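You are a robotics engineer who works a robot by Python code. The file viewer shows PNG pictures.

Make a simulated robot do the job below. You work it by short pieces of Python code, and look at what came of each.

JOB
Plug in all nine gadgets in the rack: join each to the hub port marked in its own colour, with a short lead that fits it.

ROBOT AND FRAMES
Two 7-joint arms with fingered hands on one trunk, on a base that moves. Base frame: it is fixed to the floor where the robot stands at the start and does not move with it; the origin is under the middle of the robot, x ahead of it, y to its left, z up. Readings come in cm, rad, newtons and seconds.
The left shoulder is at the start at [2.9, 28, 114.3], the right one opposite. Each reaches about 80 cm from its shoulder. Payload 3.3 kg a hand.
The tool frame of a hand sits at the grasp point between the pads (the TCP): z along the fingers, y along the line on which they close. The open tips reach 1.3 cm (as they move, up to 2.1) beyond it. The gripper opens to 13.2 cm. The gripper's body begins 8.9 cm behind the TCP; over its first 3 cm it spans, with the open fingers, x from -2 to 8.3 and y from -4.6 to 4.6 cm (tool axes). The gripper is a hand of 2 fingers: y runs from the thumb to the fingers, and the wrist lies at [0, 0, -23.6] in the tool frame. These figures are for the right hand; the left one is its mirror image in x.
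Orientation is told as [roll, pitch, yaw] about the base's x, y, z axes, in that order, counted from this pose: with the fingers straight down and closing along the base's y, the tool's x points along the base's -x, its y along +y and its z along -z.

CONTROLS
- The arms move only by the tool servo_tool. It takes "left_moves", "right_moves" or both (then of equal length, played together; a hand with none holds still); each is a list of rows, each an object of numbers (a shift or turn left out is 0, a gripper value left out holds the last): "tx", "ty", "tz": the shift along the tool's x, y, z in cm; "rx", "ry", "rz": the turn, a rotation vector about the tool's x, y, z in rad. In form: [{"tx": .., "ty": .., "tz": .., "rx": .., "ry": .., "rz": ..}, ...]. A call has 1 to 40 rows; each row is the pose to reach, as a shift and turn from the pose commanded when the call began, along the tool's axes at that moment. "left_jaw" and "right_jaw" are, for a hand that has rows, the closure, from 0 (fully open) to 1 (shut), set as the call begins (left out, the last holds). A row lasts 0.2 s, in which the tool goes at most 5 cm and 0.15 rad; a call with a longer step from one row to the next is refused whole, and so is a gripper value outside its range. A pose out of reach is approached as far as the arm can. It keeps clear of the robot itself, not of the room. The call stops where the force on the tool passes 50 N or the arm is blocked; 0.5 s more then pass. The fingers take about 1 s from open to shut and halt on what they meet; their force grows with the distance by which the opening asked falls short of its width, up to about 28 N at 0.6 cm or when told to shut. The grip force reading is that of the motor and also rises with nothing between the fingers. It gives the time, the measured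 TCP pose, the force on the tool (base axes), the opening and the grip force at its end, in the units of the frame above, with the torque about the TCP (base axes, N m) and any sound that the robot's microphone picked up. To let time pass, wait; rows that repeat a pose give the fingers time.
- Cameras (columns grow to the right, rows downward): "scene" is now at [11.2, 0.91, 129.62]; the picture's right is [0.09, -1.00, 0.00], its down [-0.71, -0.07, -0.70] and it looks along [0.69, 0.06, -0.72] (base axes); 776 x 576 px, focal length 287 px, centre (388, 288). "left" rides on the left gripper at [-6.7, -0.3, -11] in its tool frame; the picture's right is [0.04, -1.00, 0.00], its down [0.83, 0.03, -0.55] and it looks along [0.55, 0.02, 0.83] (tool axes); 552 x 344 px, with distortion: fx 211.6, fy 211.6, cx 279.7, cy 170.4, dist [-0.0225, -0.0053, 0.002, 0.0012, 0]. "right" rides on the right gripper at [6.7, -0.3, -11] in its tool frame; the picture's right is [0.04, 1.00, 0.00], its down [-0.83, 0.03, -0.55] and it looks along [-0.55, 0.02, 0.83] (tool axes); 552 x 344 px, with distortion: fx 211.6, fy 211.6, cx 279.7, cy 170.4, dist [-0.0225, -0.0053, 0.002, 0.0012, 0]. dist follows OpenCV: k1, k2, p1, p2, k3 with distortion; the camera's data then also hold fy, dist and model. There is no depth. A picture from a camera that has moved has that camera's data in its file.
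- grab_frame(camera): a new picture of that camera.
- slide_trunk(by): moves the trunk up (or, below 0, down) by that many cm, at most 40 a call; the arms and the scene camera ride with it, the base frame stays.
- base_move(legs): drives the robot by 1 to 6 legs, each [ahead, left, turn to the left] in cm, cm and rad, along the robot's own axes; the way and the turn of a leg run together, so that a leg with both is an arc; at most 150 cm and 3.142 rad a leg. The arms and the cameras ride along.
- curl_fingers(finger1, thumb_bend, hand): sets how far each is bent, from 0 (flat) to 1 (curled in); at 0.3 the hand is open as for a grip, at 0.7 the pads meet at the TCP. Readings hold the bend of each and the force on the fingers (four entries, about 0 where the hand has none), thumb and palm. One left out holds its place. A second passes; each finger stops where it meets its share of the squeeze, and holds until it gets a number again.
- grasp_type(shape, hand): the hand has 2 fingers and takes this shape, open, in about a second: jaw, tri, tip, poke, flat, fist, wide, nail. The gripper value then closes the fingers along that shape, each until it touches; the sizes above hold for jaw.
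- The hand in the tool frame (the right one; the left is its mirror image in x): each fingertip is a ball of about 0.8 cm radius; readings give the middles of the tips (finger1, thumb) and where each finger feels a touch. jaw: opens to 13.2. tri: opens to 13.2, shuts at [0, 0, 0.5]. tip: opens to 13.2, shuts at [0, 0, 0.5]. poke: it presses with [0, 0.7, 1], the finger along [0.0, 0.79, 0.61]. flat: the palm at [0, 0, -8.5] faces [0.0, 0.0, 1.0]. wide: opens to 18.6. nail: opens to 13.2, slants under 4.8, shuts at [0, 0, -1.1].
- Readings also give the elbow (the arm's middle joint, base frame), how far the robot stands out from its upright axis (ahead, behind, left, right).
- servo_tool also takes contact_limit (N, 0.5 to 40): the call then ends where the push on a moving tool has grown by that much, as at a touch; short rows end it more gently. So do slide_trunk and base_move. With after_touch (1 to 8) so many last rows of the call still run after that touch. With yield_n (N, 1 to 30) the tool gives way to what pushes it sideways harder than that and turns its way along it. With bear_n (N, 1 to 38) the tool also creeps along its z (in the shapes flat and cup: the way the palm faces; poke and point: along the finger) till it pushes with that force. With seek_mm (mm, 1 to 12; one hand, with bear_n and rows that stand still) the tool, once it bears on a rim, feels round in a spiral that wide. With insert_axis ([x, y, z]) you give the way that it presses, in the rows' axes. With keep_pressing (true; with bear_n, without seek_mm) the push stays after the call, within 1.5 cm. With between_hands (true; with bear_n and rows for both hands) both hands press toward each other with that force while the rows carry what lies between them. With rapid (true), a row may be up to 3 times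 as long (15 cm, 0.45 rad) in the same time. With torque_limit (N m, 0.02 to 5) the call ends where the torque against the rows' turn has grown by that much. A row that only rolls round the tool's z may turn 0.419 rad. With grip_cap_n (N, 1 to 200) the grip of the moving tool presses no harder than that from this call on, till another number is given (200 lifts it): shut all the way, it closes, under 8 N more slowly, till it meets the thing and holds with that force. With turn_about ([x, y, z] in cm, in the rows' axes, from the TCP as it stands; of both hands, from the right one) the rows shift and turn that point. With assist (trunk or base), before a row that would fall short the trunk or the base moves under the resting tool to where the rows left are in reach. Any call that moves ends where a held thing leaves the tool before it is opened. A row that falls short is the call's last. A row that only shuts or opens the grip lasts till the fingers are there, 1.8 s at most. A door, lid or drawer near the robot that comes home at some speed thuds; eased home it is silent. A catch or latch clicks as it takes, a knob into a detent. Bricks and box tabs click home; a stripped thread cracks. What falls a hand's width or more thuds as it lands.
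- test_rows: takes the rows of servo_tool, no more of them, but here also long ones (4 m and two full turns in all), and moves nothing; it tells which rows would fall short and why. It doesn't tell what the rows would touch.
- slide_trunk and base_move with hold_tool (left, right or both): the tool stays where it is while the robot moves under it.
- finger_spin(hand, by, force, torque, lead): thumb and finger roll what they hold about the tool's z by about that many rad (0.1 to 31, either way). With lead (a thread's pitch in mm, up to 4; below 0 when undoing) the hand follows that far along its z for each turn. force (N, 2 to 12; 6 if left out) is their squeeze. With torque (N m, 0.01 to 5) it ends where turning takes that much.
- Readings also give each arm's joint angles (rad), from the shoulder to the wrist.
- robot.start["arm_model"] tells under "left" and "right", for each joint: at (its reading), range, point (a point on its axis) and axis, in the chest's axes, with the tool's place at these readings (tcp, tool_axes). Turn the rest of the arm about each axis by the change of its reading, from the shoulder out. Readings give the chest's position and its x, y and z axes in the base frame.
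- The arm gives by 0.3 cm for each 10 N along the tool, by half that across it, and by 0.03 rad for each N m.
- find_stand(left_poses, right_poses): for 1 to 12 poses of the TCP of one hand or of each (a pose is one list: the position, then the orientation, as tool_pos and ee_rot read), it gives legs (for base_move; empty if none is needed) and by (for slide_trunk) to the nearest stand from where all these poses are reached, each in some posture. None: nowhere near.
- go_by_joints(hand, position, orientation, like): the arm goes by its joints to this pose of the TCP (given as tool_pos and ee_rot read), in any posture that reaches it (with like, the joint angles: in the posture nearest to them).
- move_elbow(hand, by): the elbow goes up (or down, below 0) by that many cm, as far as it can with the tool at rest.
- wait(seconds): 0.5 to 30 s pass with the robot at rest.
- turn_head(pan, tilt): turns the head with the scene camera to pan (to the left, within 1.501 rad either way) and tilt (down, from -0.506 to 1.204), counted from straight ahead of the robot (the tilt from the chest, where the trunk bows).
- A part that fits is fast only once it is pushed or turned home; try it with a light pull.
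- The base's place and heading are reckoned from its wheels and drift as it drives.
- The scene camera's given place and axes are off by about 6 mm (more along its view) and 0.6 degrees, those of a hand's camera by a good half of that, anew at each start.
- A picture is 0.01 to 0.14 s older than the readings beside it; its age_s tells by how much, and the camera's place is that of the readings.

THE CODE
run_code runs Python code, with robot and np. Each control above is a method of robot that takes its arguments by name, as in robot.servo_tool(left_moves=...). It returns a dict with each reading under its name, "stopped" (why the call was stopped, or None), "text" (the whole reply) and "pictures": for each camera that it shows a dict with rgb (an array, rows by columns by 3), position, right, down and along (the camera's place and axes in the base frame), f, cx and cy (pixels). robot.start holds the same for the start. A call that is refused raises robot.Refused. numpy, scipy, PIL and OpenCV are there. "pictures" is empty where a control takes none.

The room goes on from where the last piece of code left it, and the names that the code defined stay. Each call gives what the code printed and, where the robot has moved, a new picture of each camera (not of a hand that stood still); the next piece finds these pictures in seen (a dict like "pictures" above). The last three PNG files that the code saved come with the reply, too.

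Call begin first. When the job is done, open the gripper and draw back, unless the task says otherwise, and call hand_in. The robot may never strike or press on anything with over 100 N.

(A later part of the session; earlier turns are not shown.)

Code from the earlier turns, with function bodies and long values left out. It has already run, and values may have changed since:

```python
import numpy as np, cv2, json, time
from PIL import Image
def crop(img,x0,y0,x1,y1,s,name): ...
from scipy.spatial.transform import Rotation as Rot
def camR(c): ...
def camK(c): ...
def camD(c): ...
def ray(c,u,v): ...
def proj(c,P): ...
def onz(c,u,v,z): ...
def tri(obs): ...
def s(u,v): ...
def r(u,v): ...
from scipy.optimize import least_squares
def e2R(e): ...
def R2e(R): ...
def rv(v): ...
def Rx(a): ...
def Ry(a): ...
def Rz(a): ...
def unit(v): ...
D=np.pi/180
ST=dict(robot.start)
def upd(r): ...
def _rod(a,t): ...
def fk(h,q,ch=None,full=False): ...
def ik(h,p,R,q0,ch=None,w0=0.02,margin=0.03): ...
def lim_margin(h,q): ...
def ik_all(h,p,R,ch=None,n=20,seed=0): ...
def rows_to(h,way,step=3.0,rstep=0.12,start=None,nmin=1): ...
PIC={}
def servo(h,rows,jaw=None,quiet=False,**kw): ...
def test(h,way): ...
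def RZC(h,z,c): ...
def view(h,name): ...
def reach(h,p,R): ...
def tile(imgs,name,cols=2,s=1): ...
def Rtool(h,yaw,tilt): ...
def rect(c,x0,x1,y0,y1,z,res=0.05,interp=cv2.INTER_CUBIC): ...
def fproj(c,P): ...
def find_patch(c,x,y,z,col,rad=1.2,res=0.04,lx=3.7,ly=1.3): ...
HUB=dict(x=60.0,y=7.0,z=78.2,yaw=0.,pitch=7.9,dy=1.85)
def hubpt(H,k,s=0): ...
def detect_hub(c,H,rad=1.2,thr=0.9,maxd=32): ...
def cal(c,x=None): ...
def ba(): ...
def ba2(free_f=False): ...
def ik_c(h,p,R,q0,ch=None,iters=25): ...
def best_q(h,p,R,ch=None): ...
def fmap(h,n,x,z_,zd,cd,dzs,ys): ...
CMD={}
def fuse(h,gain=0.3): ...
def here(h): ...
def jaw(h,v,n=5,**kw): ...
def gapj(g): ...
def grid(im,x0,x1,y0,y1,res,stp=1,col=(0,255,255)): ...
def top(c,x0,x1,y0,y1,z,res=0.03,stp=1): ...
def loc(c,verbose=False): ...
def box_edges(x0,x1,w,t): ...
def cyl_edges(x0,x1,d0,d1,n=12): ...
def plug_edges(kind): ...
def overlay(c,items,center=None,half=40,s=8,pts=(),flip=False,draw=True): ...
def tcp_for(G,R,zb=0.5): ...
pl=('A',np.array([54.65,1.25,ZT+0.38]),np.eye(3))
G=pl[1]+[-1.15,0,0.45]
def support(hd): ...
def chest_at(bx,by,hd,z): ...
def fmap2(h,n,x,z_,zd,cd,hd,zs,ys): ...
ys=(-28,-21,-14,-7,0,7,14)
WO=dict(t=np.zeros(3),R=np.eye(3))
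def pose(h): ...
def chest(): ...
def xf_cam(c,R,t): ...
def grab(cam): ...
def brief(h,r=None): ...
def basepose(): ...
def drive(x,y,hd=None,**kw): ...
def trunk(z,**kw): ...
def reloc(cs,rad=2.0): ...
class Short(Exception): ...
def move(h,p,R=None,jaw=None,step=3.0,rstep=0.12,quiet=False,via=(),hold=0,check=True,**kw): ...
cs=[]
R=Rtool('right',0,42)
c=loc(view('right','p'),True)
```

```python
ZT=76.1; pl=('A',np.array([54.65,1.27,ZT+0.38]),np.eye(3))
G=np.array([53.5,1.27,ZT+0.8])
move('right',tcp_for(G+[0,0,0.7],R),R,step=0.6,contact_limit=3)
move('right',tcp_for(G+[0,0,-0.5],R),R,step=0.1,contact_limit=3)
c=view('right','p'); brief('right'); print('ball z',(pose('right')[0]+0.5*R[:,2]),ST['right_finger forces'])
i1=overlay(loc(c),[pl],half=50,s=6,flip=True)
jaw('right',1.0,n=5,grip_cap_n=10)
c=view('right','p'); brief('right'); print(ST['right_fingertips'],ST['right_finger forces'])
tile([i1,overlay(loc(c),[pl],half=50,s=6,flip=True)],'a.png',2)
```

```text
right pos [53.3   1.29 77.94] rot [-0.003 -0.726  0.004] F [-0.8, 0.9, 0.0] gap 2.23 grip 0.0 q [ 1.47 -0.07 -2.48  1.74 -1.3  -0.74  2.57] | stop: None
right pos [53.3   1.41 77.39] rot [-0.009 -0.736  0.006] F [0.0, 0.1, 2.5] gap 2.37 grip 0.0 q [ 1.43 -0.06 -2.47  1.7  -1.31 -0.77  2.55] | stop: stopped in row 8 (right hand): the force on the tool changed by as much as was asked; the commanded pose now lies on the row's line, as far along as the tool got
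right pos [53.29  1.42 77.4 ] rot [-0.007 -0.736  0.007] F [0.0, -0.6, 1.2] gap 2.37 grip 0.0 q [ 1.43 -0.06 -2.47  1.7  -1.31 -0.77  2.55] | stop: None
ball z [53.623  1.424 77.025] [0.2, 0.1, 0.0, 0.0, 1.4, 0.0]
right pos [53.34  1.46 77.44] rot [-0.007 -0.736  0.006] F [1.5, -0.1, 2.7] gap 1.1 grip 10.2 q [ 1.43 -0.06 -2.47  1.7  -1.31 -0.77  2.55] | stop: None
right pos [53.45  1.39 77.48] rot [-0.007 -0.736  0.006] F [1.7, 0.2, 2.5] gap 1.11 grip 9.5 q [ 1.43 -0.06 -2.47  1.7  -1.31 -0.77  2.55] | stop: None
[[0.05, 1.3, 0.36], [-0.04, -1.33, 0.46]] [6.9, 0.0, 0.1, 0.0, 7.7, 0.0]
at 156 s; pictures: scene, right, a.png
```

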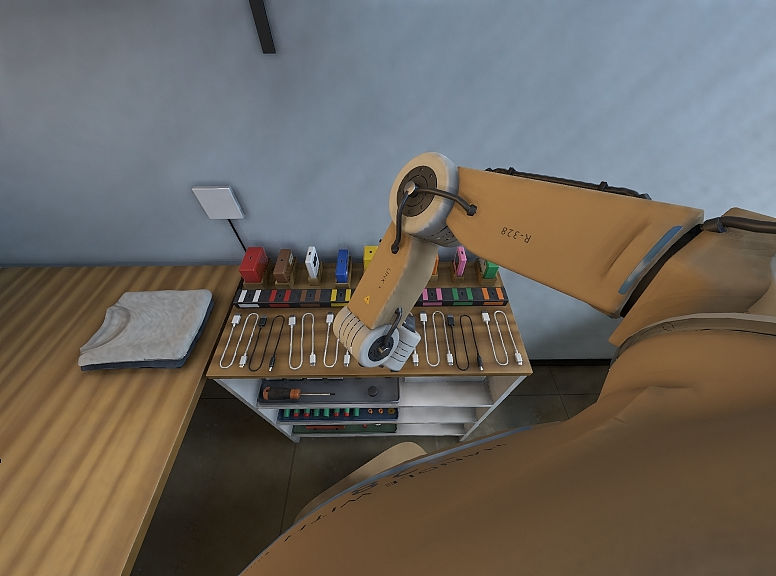

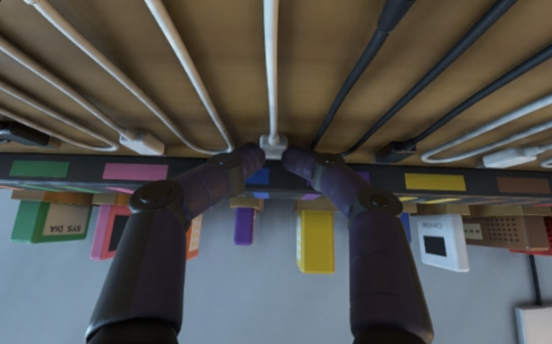

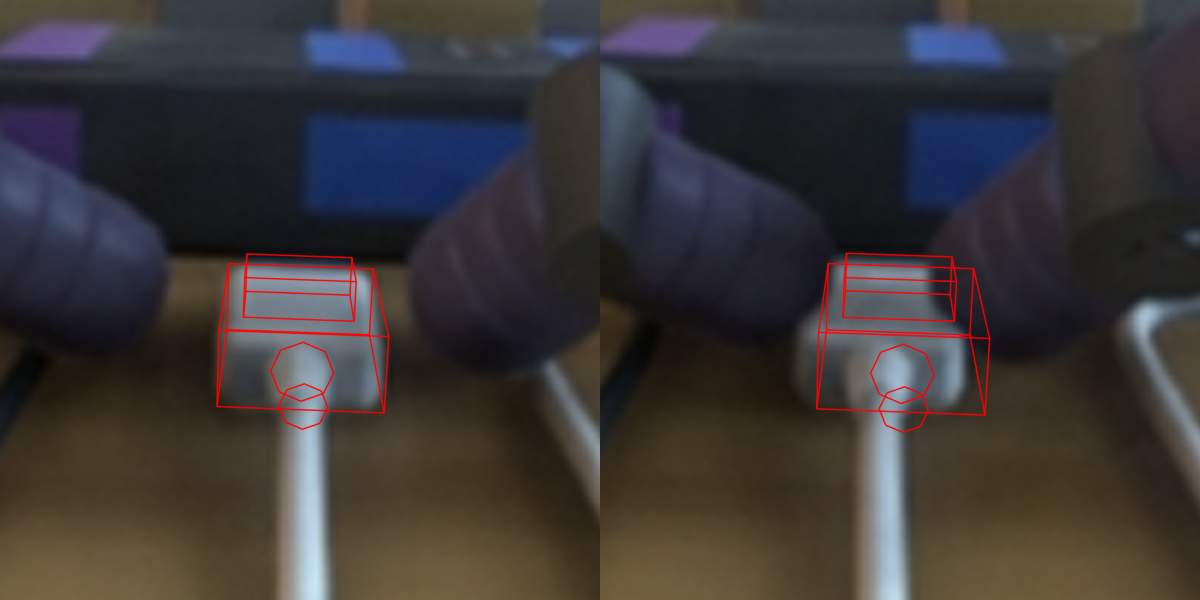

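```python
jaw('right',gapj(1.9),n=5)
p,_=here('right')
move('right',p+[0,0,-0.6],R,step=0.06,contact_limit=4)
c=view('right','p'); brief('right'); print('ball z',(pose('right')[0]+0.5*R[:,2]),ST['right_finger forces'])
i1=overlay(loc(c),[pl],half=50,s=6,flip=True)
jaw('right',1.0,n=5,grip_cap_n=10)
c=view('right','p'); brief('right'); print(ST['right_fingertips'],ST['right_finger forces'])
tile([i1,overlay(loc(c),[pl],half=50,s=6,flip=True)],'a.png',2)
```

```text
right pos [53.42  1.41 77.43] rot [-0.007 -0.736  0.006] F [-0.9, -0.3, 0.6] gap 1.78 grip 0.1 q [ 1.43 -0.06 -2.47  1.7  -1.31 -0.77  2.55] | stop: None
right pos [53.3   1.37 77.37] rot [-0.009 -0.736  0.007] F [0.5, 0.1, 2.4] gap 1.83 grip 0.1 q [ 1.43 -0.06 -2.47  1.7  -1.32 -0.77  2.55] | stop: stopped in row 7 (right hand): the force on the tool changed by as much as was asked; the commanded pose now lies on the row's line, as far along as the tool got
right pos [53.26  1.32 77.36] rot [-0.001 -0.734  0.001] F [-0.5, -0.5, 0.6] gap 1.85 grip 0.1 q [ 1.43 -0.06 -2.47  1.7  -1.32 -0.78  2.56] | stop: None
ball z [53.593  1.324 76.985] [0.6, 0.1, 0.0, 0.0, 0.3, 0.1]
right pos [53.26  1.38 77.49] rot [-0.001 -0.734  0.001] F [-0.3, 0.2, 2.5] gap 1.21 grip 8.3 q [ 1.43 -0.06 -2.47  1.7  -1.32 -0.78  2.56] | stop: None
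right pos [53.27  1.38 77.52] rot [-0.001 -0.734  0.001] F [0.8, -1.0, 3.7] gap 1.14 grip 10.3 q [ 1.43 -0.06 -2.47  1.7  -1.32 -0.78  2.56] | stop: None
[[-0.06, 1.17, 0.42], [-0.06, -1.27, 0.4]] [7.8, 0.0, 0.1, 0.1, 8.0, 0.1]
at 163 s; pictures: scene, a.png
```

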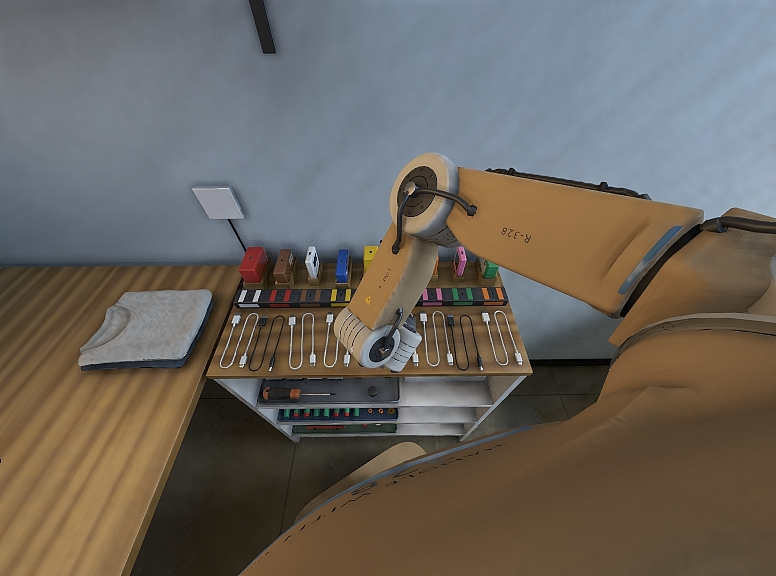

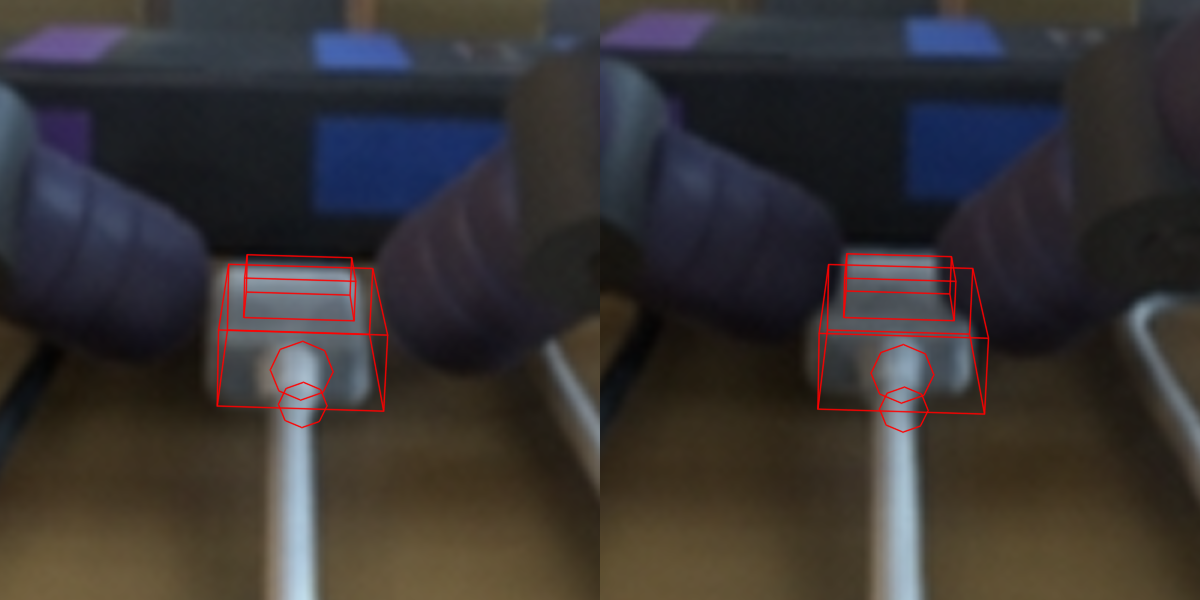

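```python
p,_=here('right')
move('right',p+[0,0,2],R,step=0.5)
c=view('right','p'); brief('right'); print(ST['right_fingertips'],ST['right_finger forces'])
pl2=('A',pl[1]+[0,0,2],np.eye(3))
tile([overlay(loc(c),[pl2],half=50,s=6,flip=True),overlay(loc(c),[pl2],half=50,s=6,flip=True,draw=False)],'a.png',2)
```

```text
right pos [53.35  1.41 79.3 ] rot [ 0.01  -0.729 -0.002] F [-0.5, 0.4, -0.3] gap 0.67 grip 4.6 q [ 1.48 -0.04 -2.44  1.78 -1.36 -0.76  2.59] | stop: None
right pos [53.4   1.48 79.22] rot [ 0.008 -0.729 -0.002] F [0.7, 0.1, 0.0] gap 0.67 grip 4.7 q [ 1.48 -0.04 -2.44  1.77 -1.36 -0.76  2.59] | stop: None
[[0.02, 0.74, 0.31], [0.01, -0.94, 0.32]] [0.6, 0.1, 0.0, 0.1, 0.5, 0.1]
at 165 s; pictures: scene, right, a.png
```

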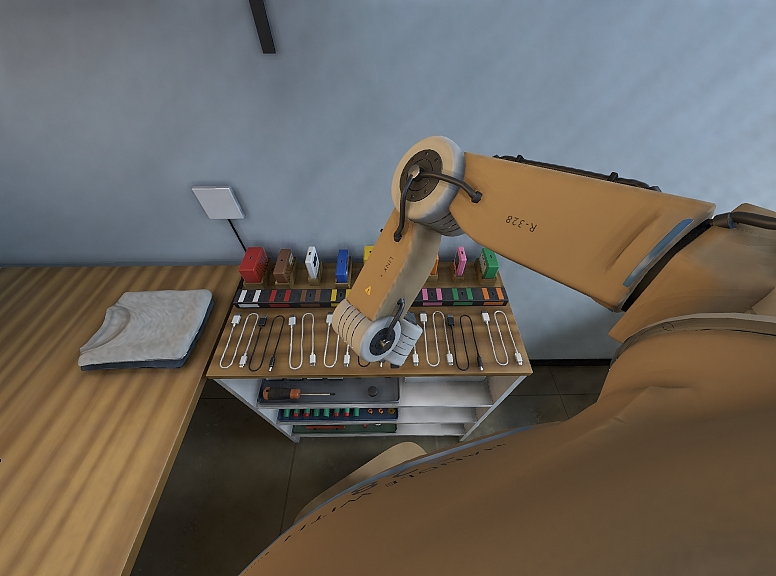

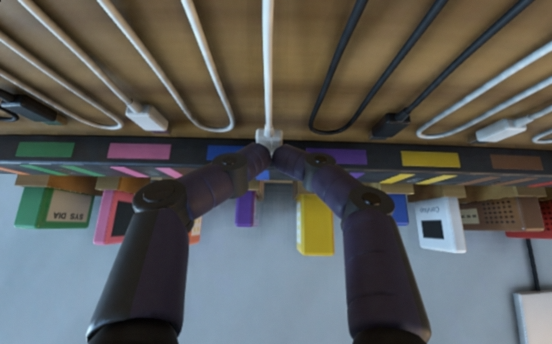

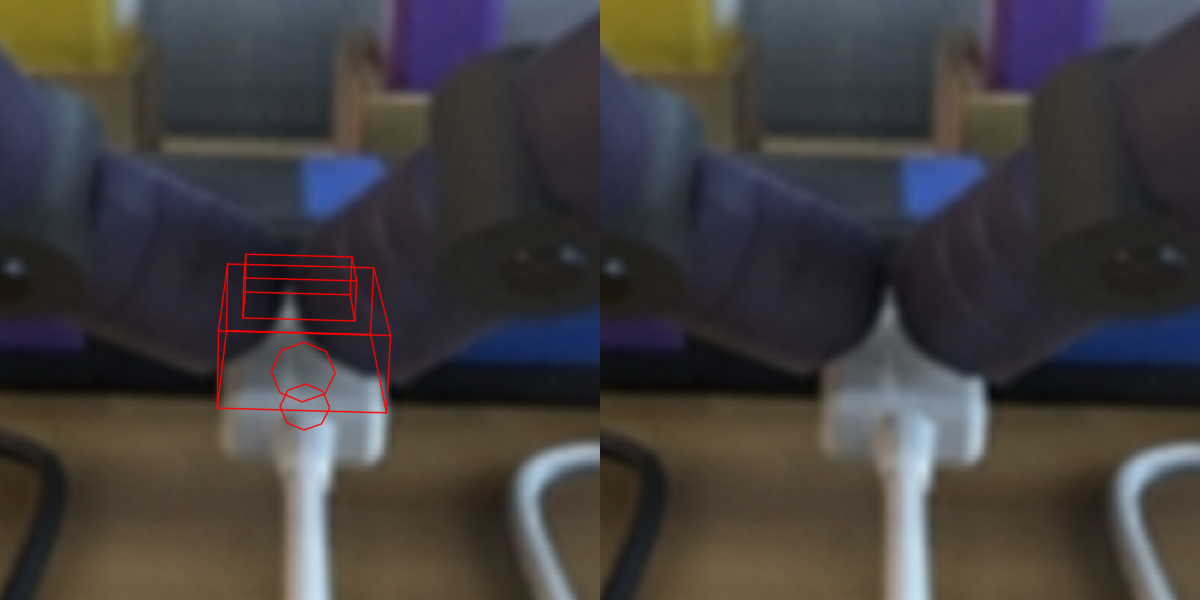

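```python
p,_=here('right')
move('right',p+[0,0,-1.35],R,step=0.3,contact_limit=2)
jaw('right',gapj(2.4),n=5)
move('right',p+[0,0,4],R,step=1.5)
upd(robot.grasp_type(shape='nail',hand='right'))
R=Rtool('right',0,0)
move('right',(53.5,1.3,79.5),R,jaw=gapj(2.5),via=[((53.5,1.3,85),Rtool('right',0,20))],step=1.5,hold=3)
c=loc(view('right','p'),True); print(ST['right_fingertips'])
tile([overlay(c,[pl],half=50,s=6,flip=True),top(c,50,57,-2.5,4.5,76.85,0.012)],'a.png',2)
```

```text
right pos [53.26  1.43 77.95] rot [ 0.006 -0.728 -0.002] F [0.4, -0.5, 0.1] gap 0.67 grip 5.2 q [ 1.44 -0.04 -2.45  1.72 -1.33 -0.78  2.56] | stop: None
right pos [53.26  1.42 77.96] rot [ 0.006 -0.729 -0.   ] F [-0.3, 0.5, 0.0] gap 2.44 grip 0.0 q [ 1.44 -0.04 -2.45  1.72 -1.33 -0.78  2.56] | stop: None
right pos [53.26  1.36 83.34] rot [ 0.006 -0.729 -0.002] F [-0.7, -0.1, -0.4] gap 2.44 grip 0.0 q [ 1.64 -0.06 -2.43  1.95 -1.4  -0.66  2.71] | stop: None
right pos [53.39  1.46 79.29] rot [0.001 0.004 0.001] F [-0.4, -0.1, 0.7] gap 2.36 grip 0.0 q [ 1.61  0.41 -2.17  1.51 -0.98  0.05  1.63] | stop: None
loc 3 [-0.024  0.005  0.006 -0.     0.     0.   ]
[[-0.05, 2.15, -1.06], [-0.03, -2.12, -1.1]]
at 173 s; pictures: scene, right, a.png
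```

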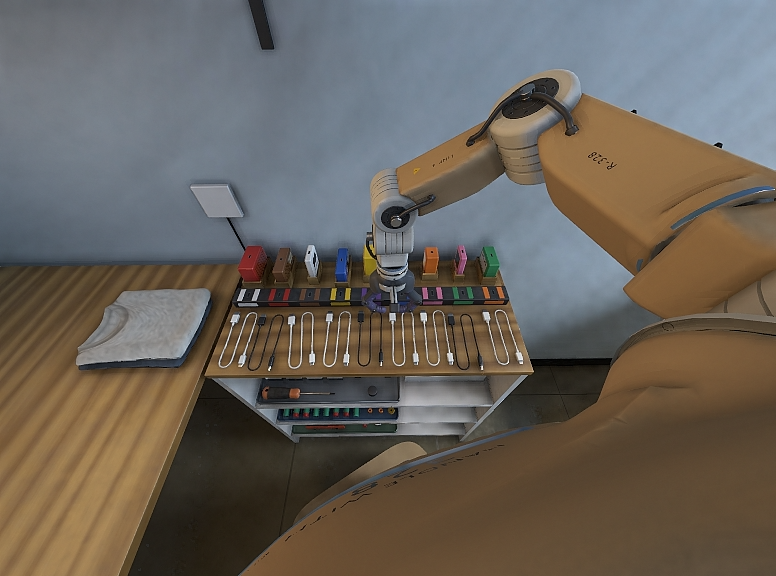

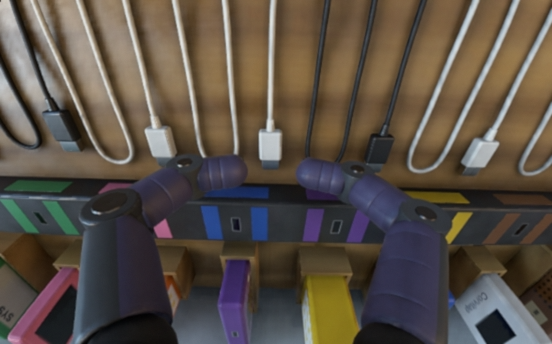

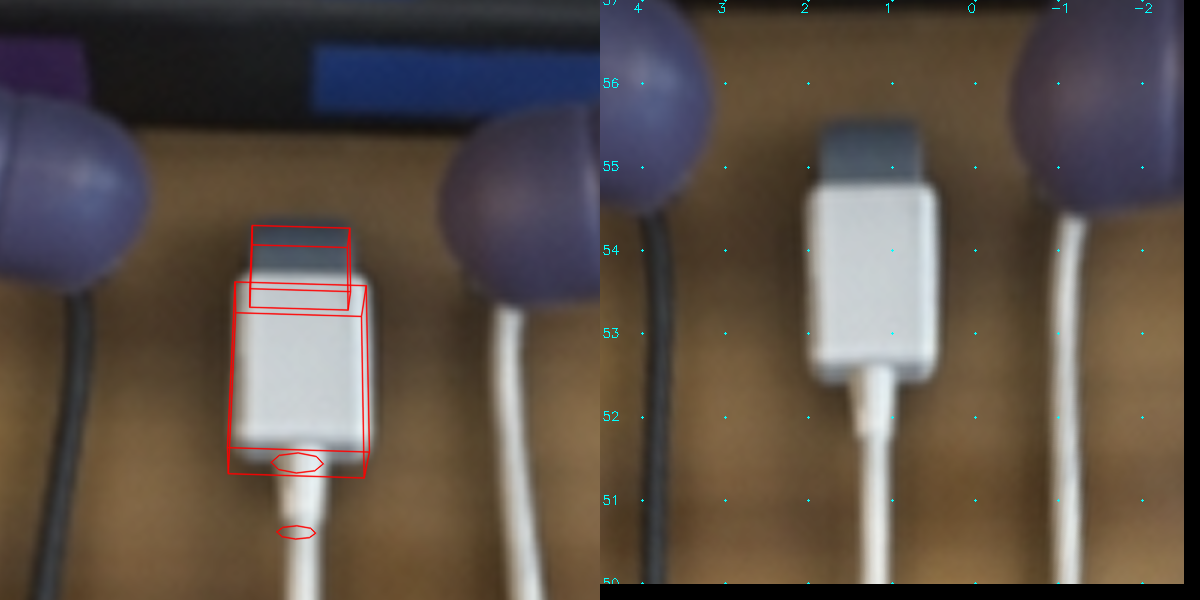

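```python
pl=('A',np.array([54.8,1.25,ZT+0.38]),np.eye(3))
move('right',(53.7,1.25,77.0),R,jaw=gapj(2.1),step=0.8,contact_limit=3,hold=2)
move('right',(53.7,1.25,75.4),R,step=0.15,contact_limit=3)
c=view('right','p'); brief('right'); print(ST['right_finger forces'])
i1=overlay(loc(c),[pl],half=50,s=5,flip=True,draw=False)
r_=servo('right',[{}]*6,1.0,grip_cap_n=5,bear_n=3); CMD.pop('right',None)
c=view('right','p'); brief('right'); print(ST['right_fingertips'],ST['right_finger forces'])
i2=overlay(loc(c),[pl],half=50,s=5,flip=True)
p,_=here('right')
move('right',p+[0,0,2],R,step=0.7)
c=view('right','p'); brief('right'); print(ST['right_fingertips'],ST['right_finger forces'])
pl2=('A',pl[1]+[0,0,2],np.eye(3))
tile([i1,i2,overlay(loc(c),[pl2],half=50,s=5,flip=True)],'a.png',3)
```

```text
right pos [53.69  1.3  77.12] rot [0.001 0.004 0.001] F [-0.1, -0.1, 0.0] gap 2.02 grip 0.0 q [ 1.55  0.39 -2.18  1.44 -0.94  0.04  1.59] | stop: None
right pos [53.9   1.1  75.77] rot [ 0.001 -0.003 -0.002] F [1.3, 0.4, 2.5] gap 2.07 grip 0.1 q [ 1.51  0.37 -2.19  1.4  -0.92  0.03  1.58] | stop: stopped in row 11 (right hand): the force on the tool changed by as much as was asked; the commanded pose now lies on the row's line, as far along as the tool got
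right pos [53.9   1.1  75.79] rot [ 0.001 -0.003 -0.002] F [1.6, 0.3, 2.7] gap 2.03 grip 0.1 q [ 1.51  0.37 -2.19  1.4  -0.92  0.03  1.58] | stop: None
[0.1, 0.1, 0.1, 0.0, 0.1, 0.1]
right pos [53.87  1.1  75.77] rot [ 0.001 -0.002 -0.002] F [-0.5, 0.5, 2.5] gap 1.26 grip 4.9 q [ 1.51  0.37 -2.19  1.4  -0.92  0.03  1.58] | stop: None
right pos [53.87  1.11 75.77] rot [ 0.001 -0.003 -0.002] F [0.0, 0.3, 2.8] gap 1.26 grip 4.7 q [ 1.51  0.37 -2.19  1.4  -0.92  0.03  1.58] | stop: None
[[-0.03, 1.26, -1.09], [0.07, -1.52, -1.21]] [3.6, 0.0, 0.0, 0.1, 3.5, 0.0]
right pos [53.82  1.23 77.55] rot [ 0.002 -0.003 -0.002] F [0.0, -0.6, -0.6] gap 1.23 grip 4.8 q [ 1.56  0.4  -2.17  1.46 -0.96  0.03  1.6 ] | stop: None
right pos [53.83  1.23 77.53] rot [ 0.001 -0.002 -0.002] F [-0.4, 0.7, 0.1] gap 1.23 grip 5.1 q [ 1.56  0.4  -2.17  1.46 -0.96  0.03  1.6 ] | stop: None
[[-0.03, 1.26, -1.09], [0.07, -1.52, -1.21]] [3.9, 0.0, 0.0, 0.0, 3.8, 0.0]
at 183 s; pictures: scene, right, a.png
```

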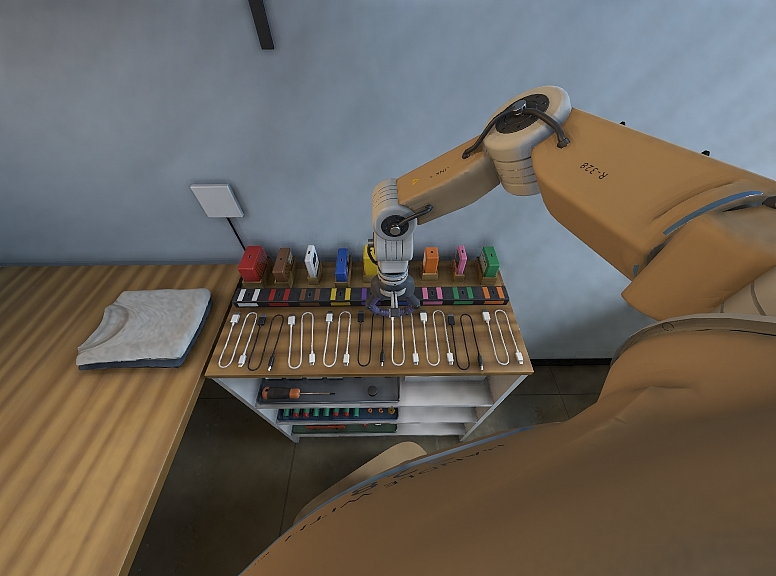

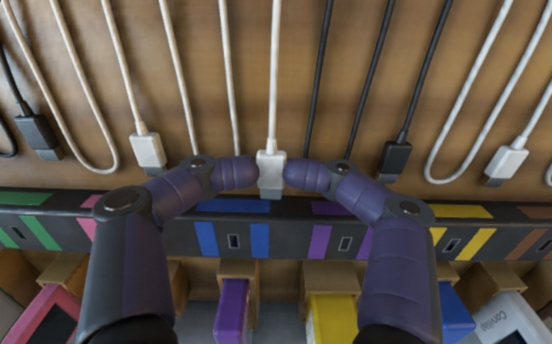

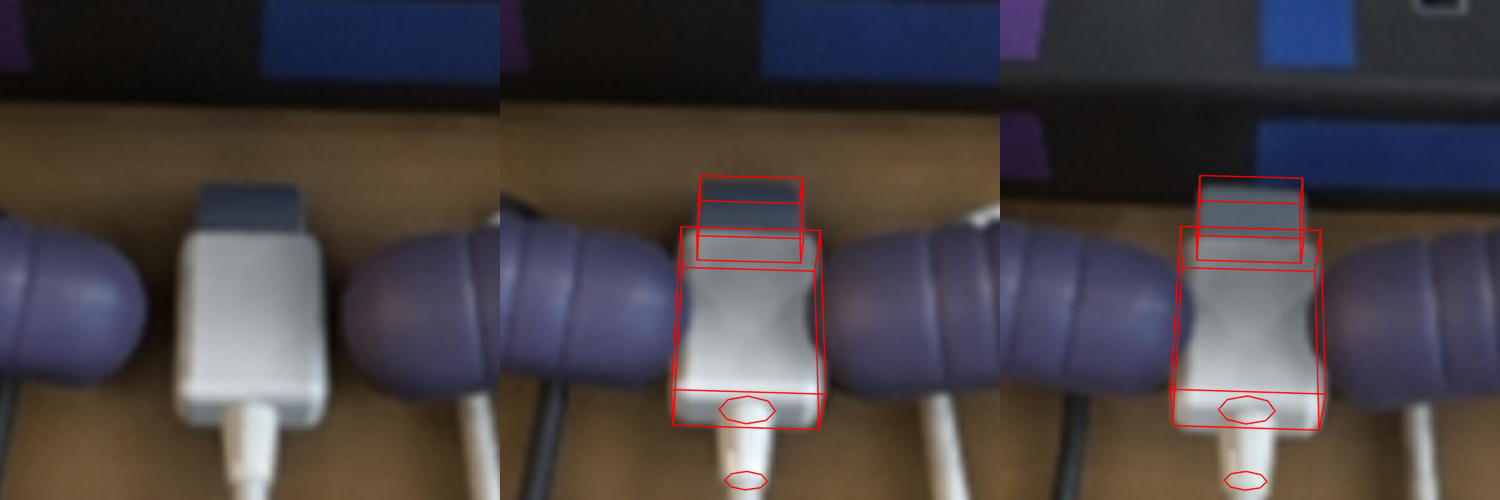

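```python
p,_=here('right')
move('right',p+[0,0,-2.2],R,step=0.4,contact_limit=2)
jaw('right',gapj(2.2),n=5)
move('right',p+[0,0,0.5],R,step=1.5)
c=loc(view('right','p')); i0=top(c,50,57,-2.5,4.5,76.85,0.014)
R=Rtool('right',0,40)
G=np.array([53.35,1.25,ZT+0.9])
move('right',tcp_for(G+[0,0,1.2],R,-1.1),R,via=[(tcp_for(G+[0,0,4],R,-1.1),Rtool('right',0,25))],step=1.5)
move('right',tcp_for(G+[0,0,-0.6],R,-1.1),R,step=0.12,contact_limit=3)
c=view('right','p'); brief('right'); print('ball',pose('right')[0]-1.1*R[:,2],ST['right_finger forces'])
i1=overlay(loc(c),[pl],half=50,s=5,flip=True)
tile([i0,i1],'a.png',2)
```

```text
right pos [53.8  1.2 75.8] rot [-0.002 -0.004  0.005] F [0.4, 0.9, 0.8] gap 1.24 grip 5.0 q [ 1.51  0.38 -2.17  1.4  -0.93  0.02  1.57] | stop: stopped in row 6 (right hand): the force on the tool changed by as much as was asked; the commanded pose now lies on the row's line, as far along as the tool got
right pos [53.97  1.3  75.59] rot [-0.003 -0.004  0.005] F [-0.1, -0.2, 2.6] gap 2.36 grip 0.0 q [ 1.51  0.38 -2.17  1.39 -0.93  0.03  1.56] | stop: None
right pos [53.87  1.11 77.86] rot [-0.001  0.005  0.004] F [0.0, -0.3, -0.9] gap 2.22 grip 0.0 q [ 1.56  0.4  -2.15  1.45 -0.98  0.04  1.58] | stop: None
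right pos [53.98  1.6  77.19] rot [ 0.004 -0.693 -0.004] F [0.1, -0.3, 0.2] gap 2.24 grip 0.1 q [ 1.42  0.08 -2.31  1.72 -1.34 -0.82  2.4 ] | stop: None
right pos [53.87  1.33 76.09] rot [ 0.005 -0.692 -0.002] F [-0.5, -0.3, 1.1] gap 2.2 grip 0.0 q [ 1.39  0.08 -2.33  1.68 -1.31 -0.84  2.36] | stop: stopped in row 13 (right hand): the force on the tool changed by as much as was asked; the commanded pose now lies on the row's line, as far along as the tool got
right pos [54.    1.35 76.04] rot [ 0.003 -0.692 -0.002] F [0.1, 0.2, 0.7] gap 2.18 grip 0.0 q [ 1.39  0.08 -2.33  1.68 -1.31 -0.84  2.36] | stop: None
ball [53.292  1.353 76.879] [0.1, 0.0, 0.0, 0.1, 1.0, 0.0]
at 194 s; pictures: scene, right, a.png
```

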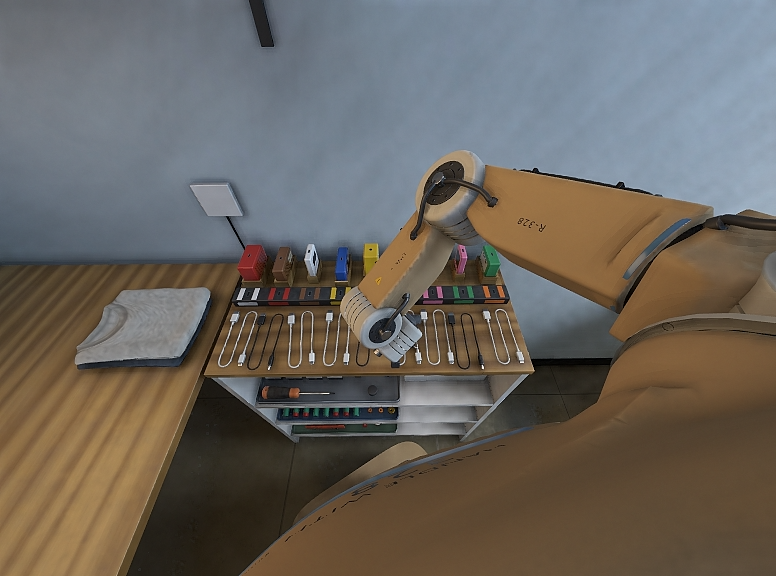

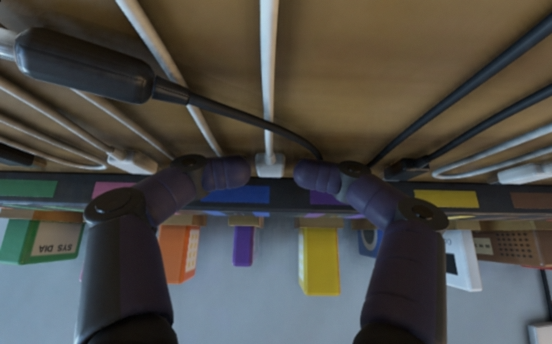

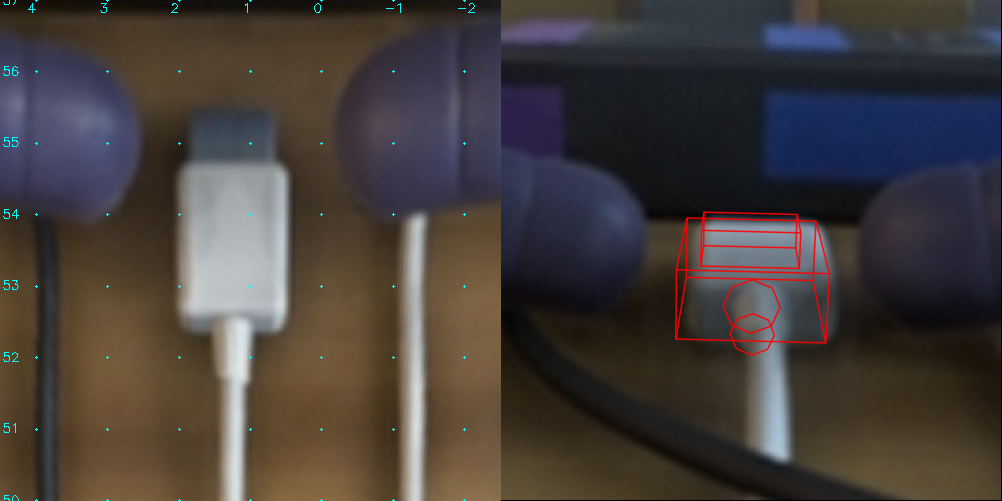

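```python
p,_=here('right')
move('right',p+[0,0,3],R,step=0.5)
move('right',(50,1,84),Rtool('right',0,0),via=[(p+[0,0,7],R)],step=2)
c=loc(view('right','p')); Image.fromarray(top(c,39,57,-12,14,76.4,0.02)).save('a.png')
```

```text
right pos [54.09  1.28 79.1 ] rot [ 0.002 -0.7    0.004] F [0.3, 0.0, 1.1] gap 2.28 grip 0.0 q [ 1.47  0.08 -2.31  1.78 -1.4  -0.8   2.47] | stop: None
right pos [50.22  1.05 83.89] rot [ 0.003 -0.005 -0.004] F [-0.2, 0.5, 0.1] gap 2.28 grip 0.1 q [ 1.69  0.47 -2.06  1.76 -1.12 -0.    1.79] | stop: None
at 200 s; pictures: scene, right, a.png
```

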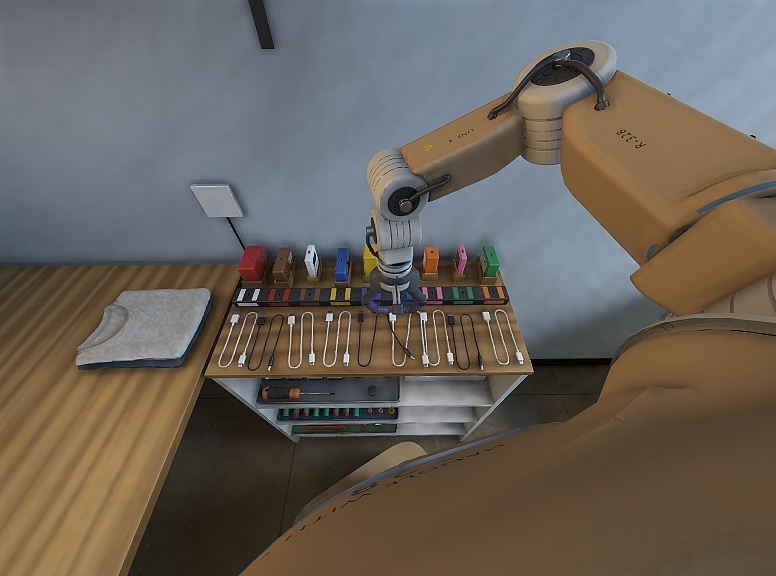

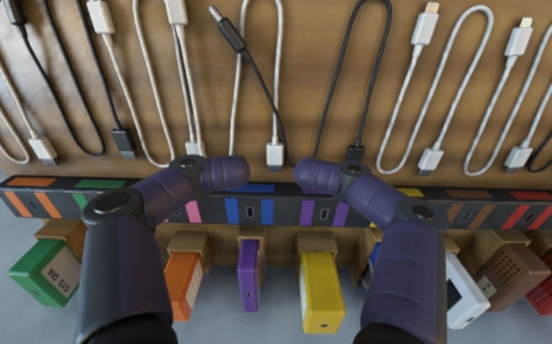

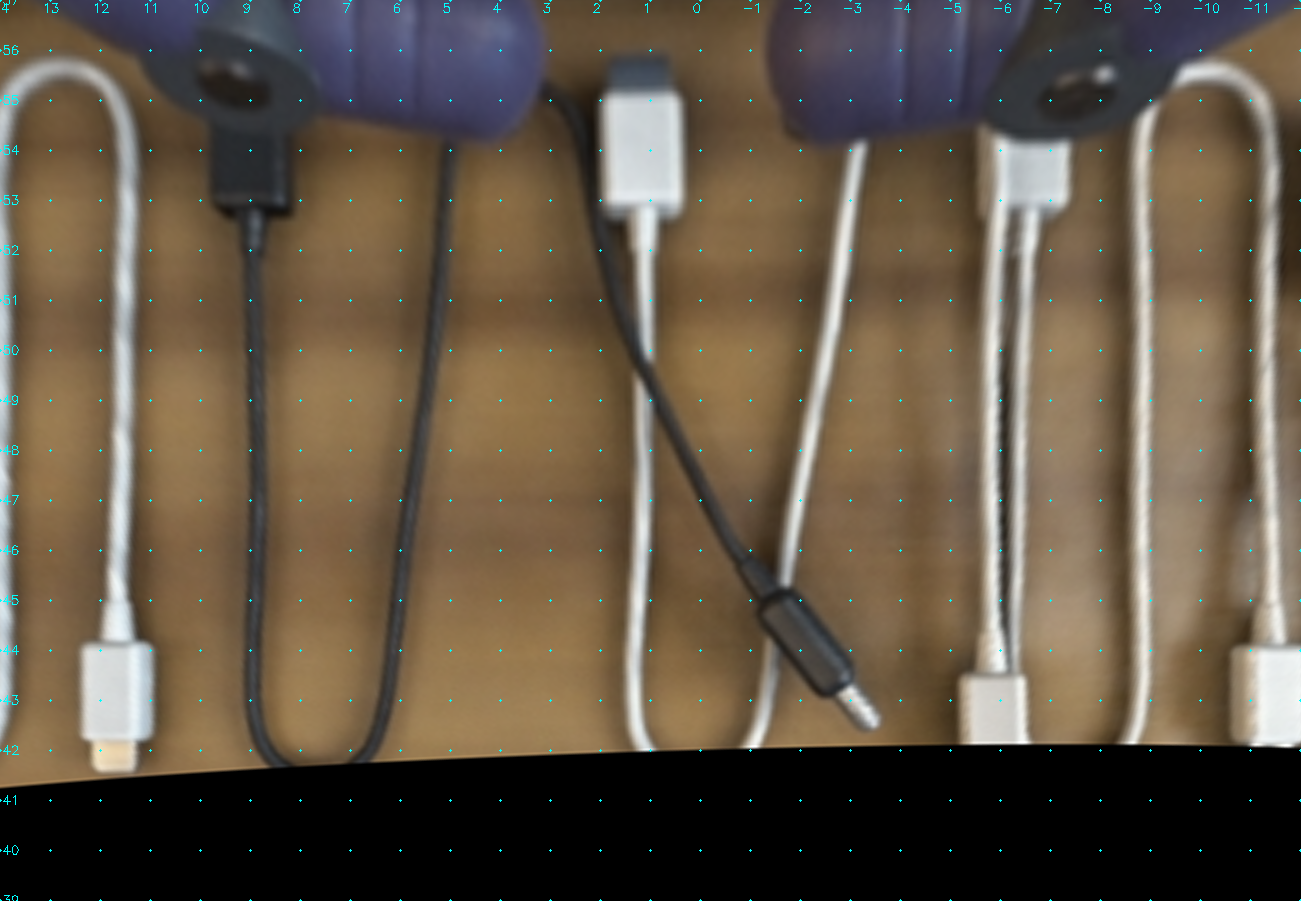

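```python
def toolcam(h):
    """calibrated hand camera in the tool frame"""
    c=dict(PIC[h]); sg=1 if h=='right' else -1
    R=Rot.from_euler('xyz',[-0.5857,0.0,sg*1.5305]).as_matrix()
    c['position']=np.array([sg*6.73,-0.3,-11.1]); c['right'],c['down'],c['along']=R.T; c.pop('tool',None); c['hand']=h
    return cal(c)
def rectp(c,o,ex,ey,w,hh,res):
    U,V=np.meshgrid(np.arange(-w,w+1e-9,res),np.arange(-hh,hh+1e-9,res))
    P=np.array(o)+U.reshape(-1,1)*np.array(ex)+V.reshape(-1,1)*np.array(ey)
    uv=fproj(c,P).reshape(*U.shape,2).astype(np.float32)
    im=np.ascontiguousarray(cv2.remap(c['rgb'],uv[...,0],uv[...,1],cv2.INTER_CUBIC))
    for a in range(-int(w),int(w)+1):
        for b in range(-int(hh),int(hh)+1): cv2.circle(im,(int(round((a+w)/res)),int(round((b+hh)/res))),3 if a==b==0 else 1,(0,255,255),-1)
    return im
tc=toolcam('right'); print(tc['position'],ST['right_fingertips'])
tile([rectp(tc,(1.0,0,-3),(0,1,0),(0,0,1),8,4,0.015),rectp(tc,(0,0,-3),(0,1,0),(0,0,1),8,4,0.015)],'a.png',1)
# side view with the head camera: fingers pointing left, closing up-down
print(chest()[0],PIC['scene']['position'] if 'scene' in PIC else '',grab('scene')['position'],PIC['scene']['along'])
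```

```text
[  6.393   0.185 -10.394] [[0.07, 1.87, -1.06], [0.02, -1.89, -1.17]]
[  6.46    2.502 122.197] [ 20.64   0.82 129.66] [ 15.541   3.047 136.647] [ 0.619 -0.004 -0.786]
at 200 s; pictures: a.png
```

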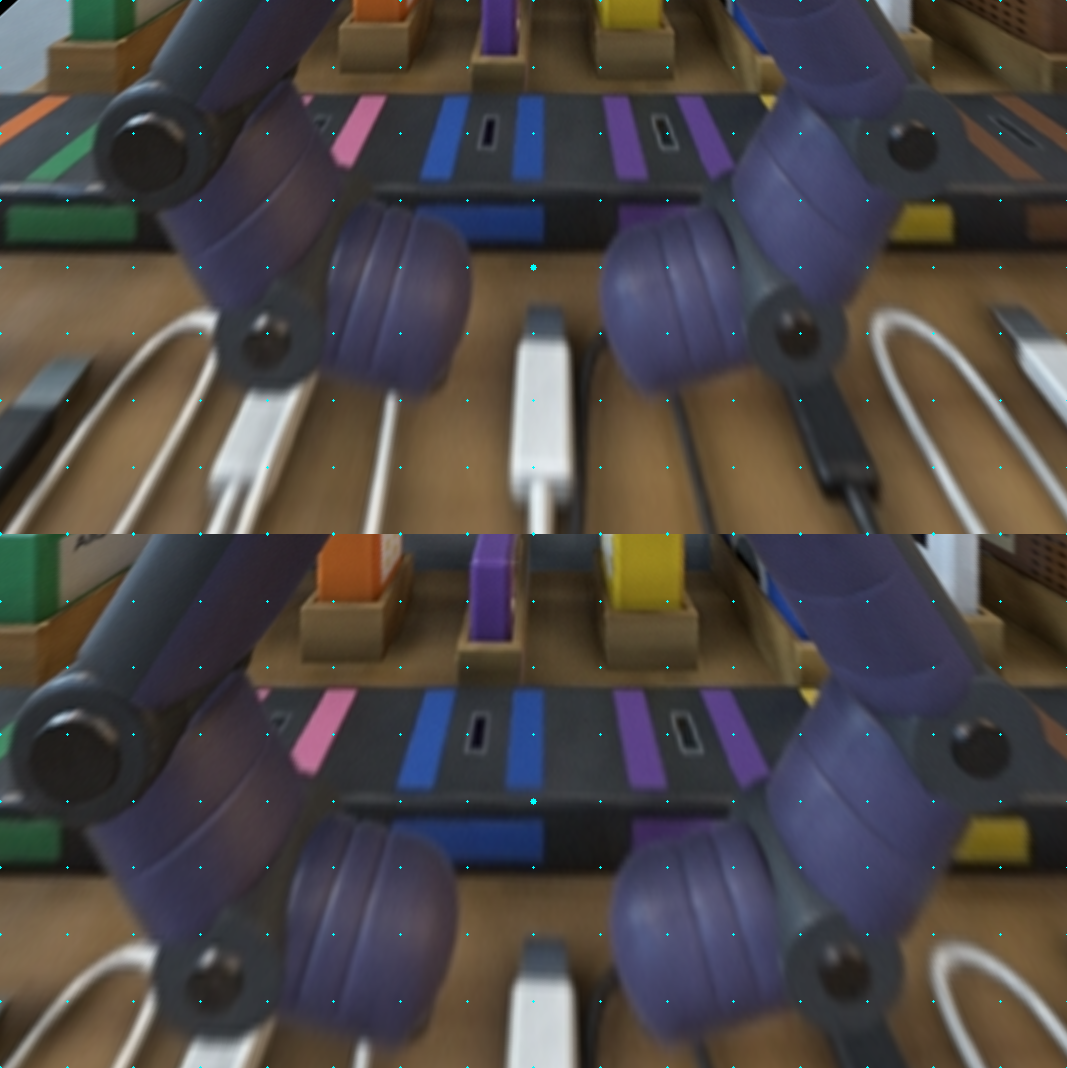

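```python
def plugR(a,n):
    a=unit(a); n=np.array(n,float); n=unit(n-a*(a@n)); return np.array([a,np.cross(n,a),n]).T
PHI=30*D
def hand_poses(giver,beta,gam=0,psi=0,camtip=True,phi=None):
    phi=PHI if phi is None else phi
    sg=1 if giver=='left' else -1; rec='right' if giver=='left' else 'left'
    M=Rz(sg*psi*D)@Rx(sg*beta*D)@Ry(-gam*D)
    a=M@np.array([0,0,-1.]); n=M@np.array([0,sg,0.]); s_=M@np.array([1.,0,0])
    return plugR(a,n),RZC(giver,-n,a if camtip else -a),RZC(rec,np.cos(phi)*a+np.sin(phi)*s_,-s_)
def mg(h,p,R,ch):
    q=best_q(h,p,R,ch); return '%.2f'%lim_margin(h,q).min() if q is not None else ' -- '
for cz in(110,118):
  ch=chest_at(9.3,0,0,cz)
  for beta in(10,30,45):
    Rp,Rg,Rr=hand_poses('left',beta)
    for x in(44,52):
        print('z',cz,'beta',beta,'x',x,'giver',[mg('left',(x,y,90),Rg,ch) for y in(-12,-4,4,12)],'recv',[mg('right',(x,y,90),Rr,ch) for y in(-12,-4,4,12)])
  Rp,Rg,Rr=hand_poses('left',0)
  print(' hub',[mg('right',(59.5,y,81),Rr,ch) for y in(-30,-20,-12,-4,4)],'gad',[mg('right',(67.5,y,88),Rr,ch) for y in(-30,-20,-12,-4,4)])
  print(' pickA',[mg('left',(54,y,76),Rtool('left',180,0),ch) for y in(-12,-4,4,12,20)],'pickS',[mg('left',(42.5,y,76),Rtool('left',0,0),ch) for y in(-12,-4,4,12,20)])
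```

```text
z 110 beta 10 x 44 giver ['0.69', '0.59', '0.54', '0.57'] recv [' -- ', '0.21', ' -- ', ' -- ']
z 110 beta 10 x 52 giver ['0.59', '0.82', '0.91', '0.95'] recv ['0.34', '0.31', '0.09', ' -- ']
z 110 beta 30 x 44 giver ['0.60', '0.51', '0.43', '0.44'] recv [' -- ', '0.06', '0.24', ' -- ']
z 110 beta 30 x 52 giver ['0.51', '0.76', '0.81', '0.81'] recv ['0.24', '0.37', '0.38', '0.13']
z 110 beta 45 x 44 giver ['0.43', '0.55', '0.42', '0.39'] recv [' -- ', ' -- ', '0.18', '0.20']
z 110 beta 45 x 52 giver ['0.36', '0.62', '0.74', '0.69'] recv ['0.23', '0.30', '0.46', '0.34']
 hub ['0.45', '0.42', '0.38', '0.17', ' -- '] gad ['0.44', '0.42', '0.34', '0.09', ' -- ']
 pickA [' -- ', ' -- ', '0.04', '0.31', '0.40'] pickS [' -- ', ' -- ', '0.19', '0.42', '0.40']
z 118 beta 10 x 44 giver ['0.64', '0.79', '0.74', '0.78'] recv ['0.08', '0.13', ' -- ', ' -- ']
z 118 beta 10 x 52 giver ['0.51', '0.74', '0.93', '1.08'] recv ['0.39', '0.29', '0.11', ' -- ']
z 118 beta 30 x 44 giver ['0.58', '0.64', '0.56', '0.57'] recv [' -- ', '0.15', '0.32', '0.10']
z 118 beta 30 x 52 giver ['0.48', '0.72', '0.91', '0.85'] recv ['0.32', '0.44', '0.40', '0.16']
z 118 beta 45 x 44 giver ['0.43', '0.63', '0.51', '0.47'] recv ['0.05', '0.13', '0.30', '0.33']
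z 118 beta 45 x 52 giver ['0.34', '0.60', '0.77', '0.73'] recv ['0.35', '0.41', '0.56', '0.38']
 hub ['0.55', '0.48', '0.41', '0.21', ' -- '] gad ['0.52', '0.47', '0.37', '0.12', ' -- ']
 pickA [' -- ', ' -- ', ' -- ', '0.28', '0.42'] pickS [' -- ', ' -- ', '0.18', '0.41', '0.42']
at 200 s; pictures: none, as the robot has not moved
```

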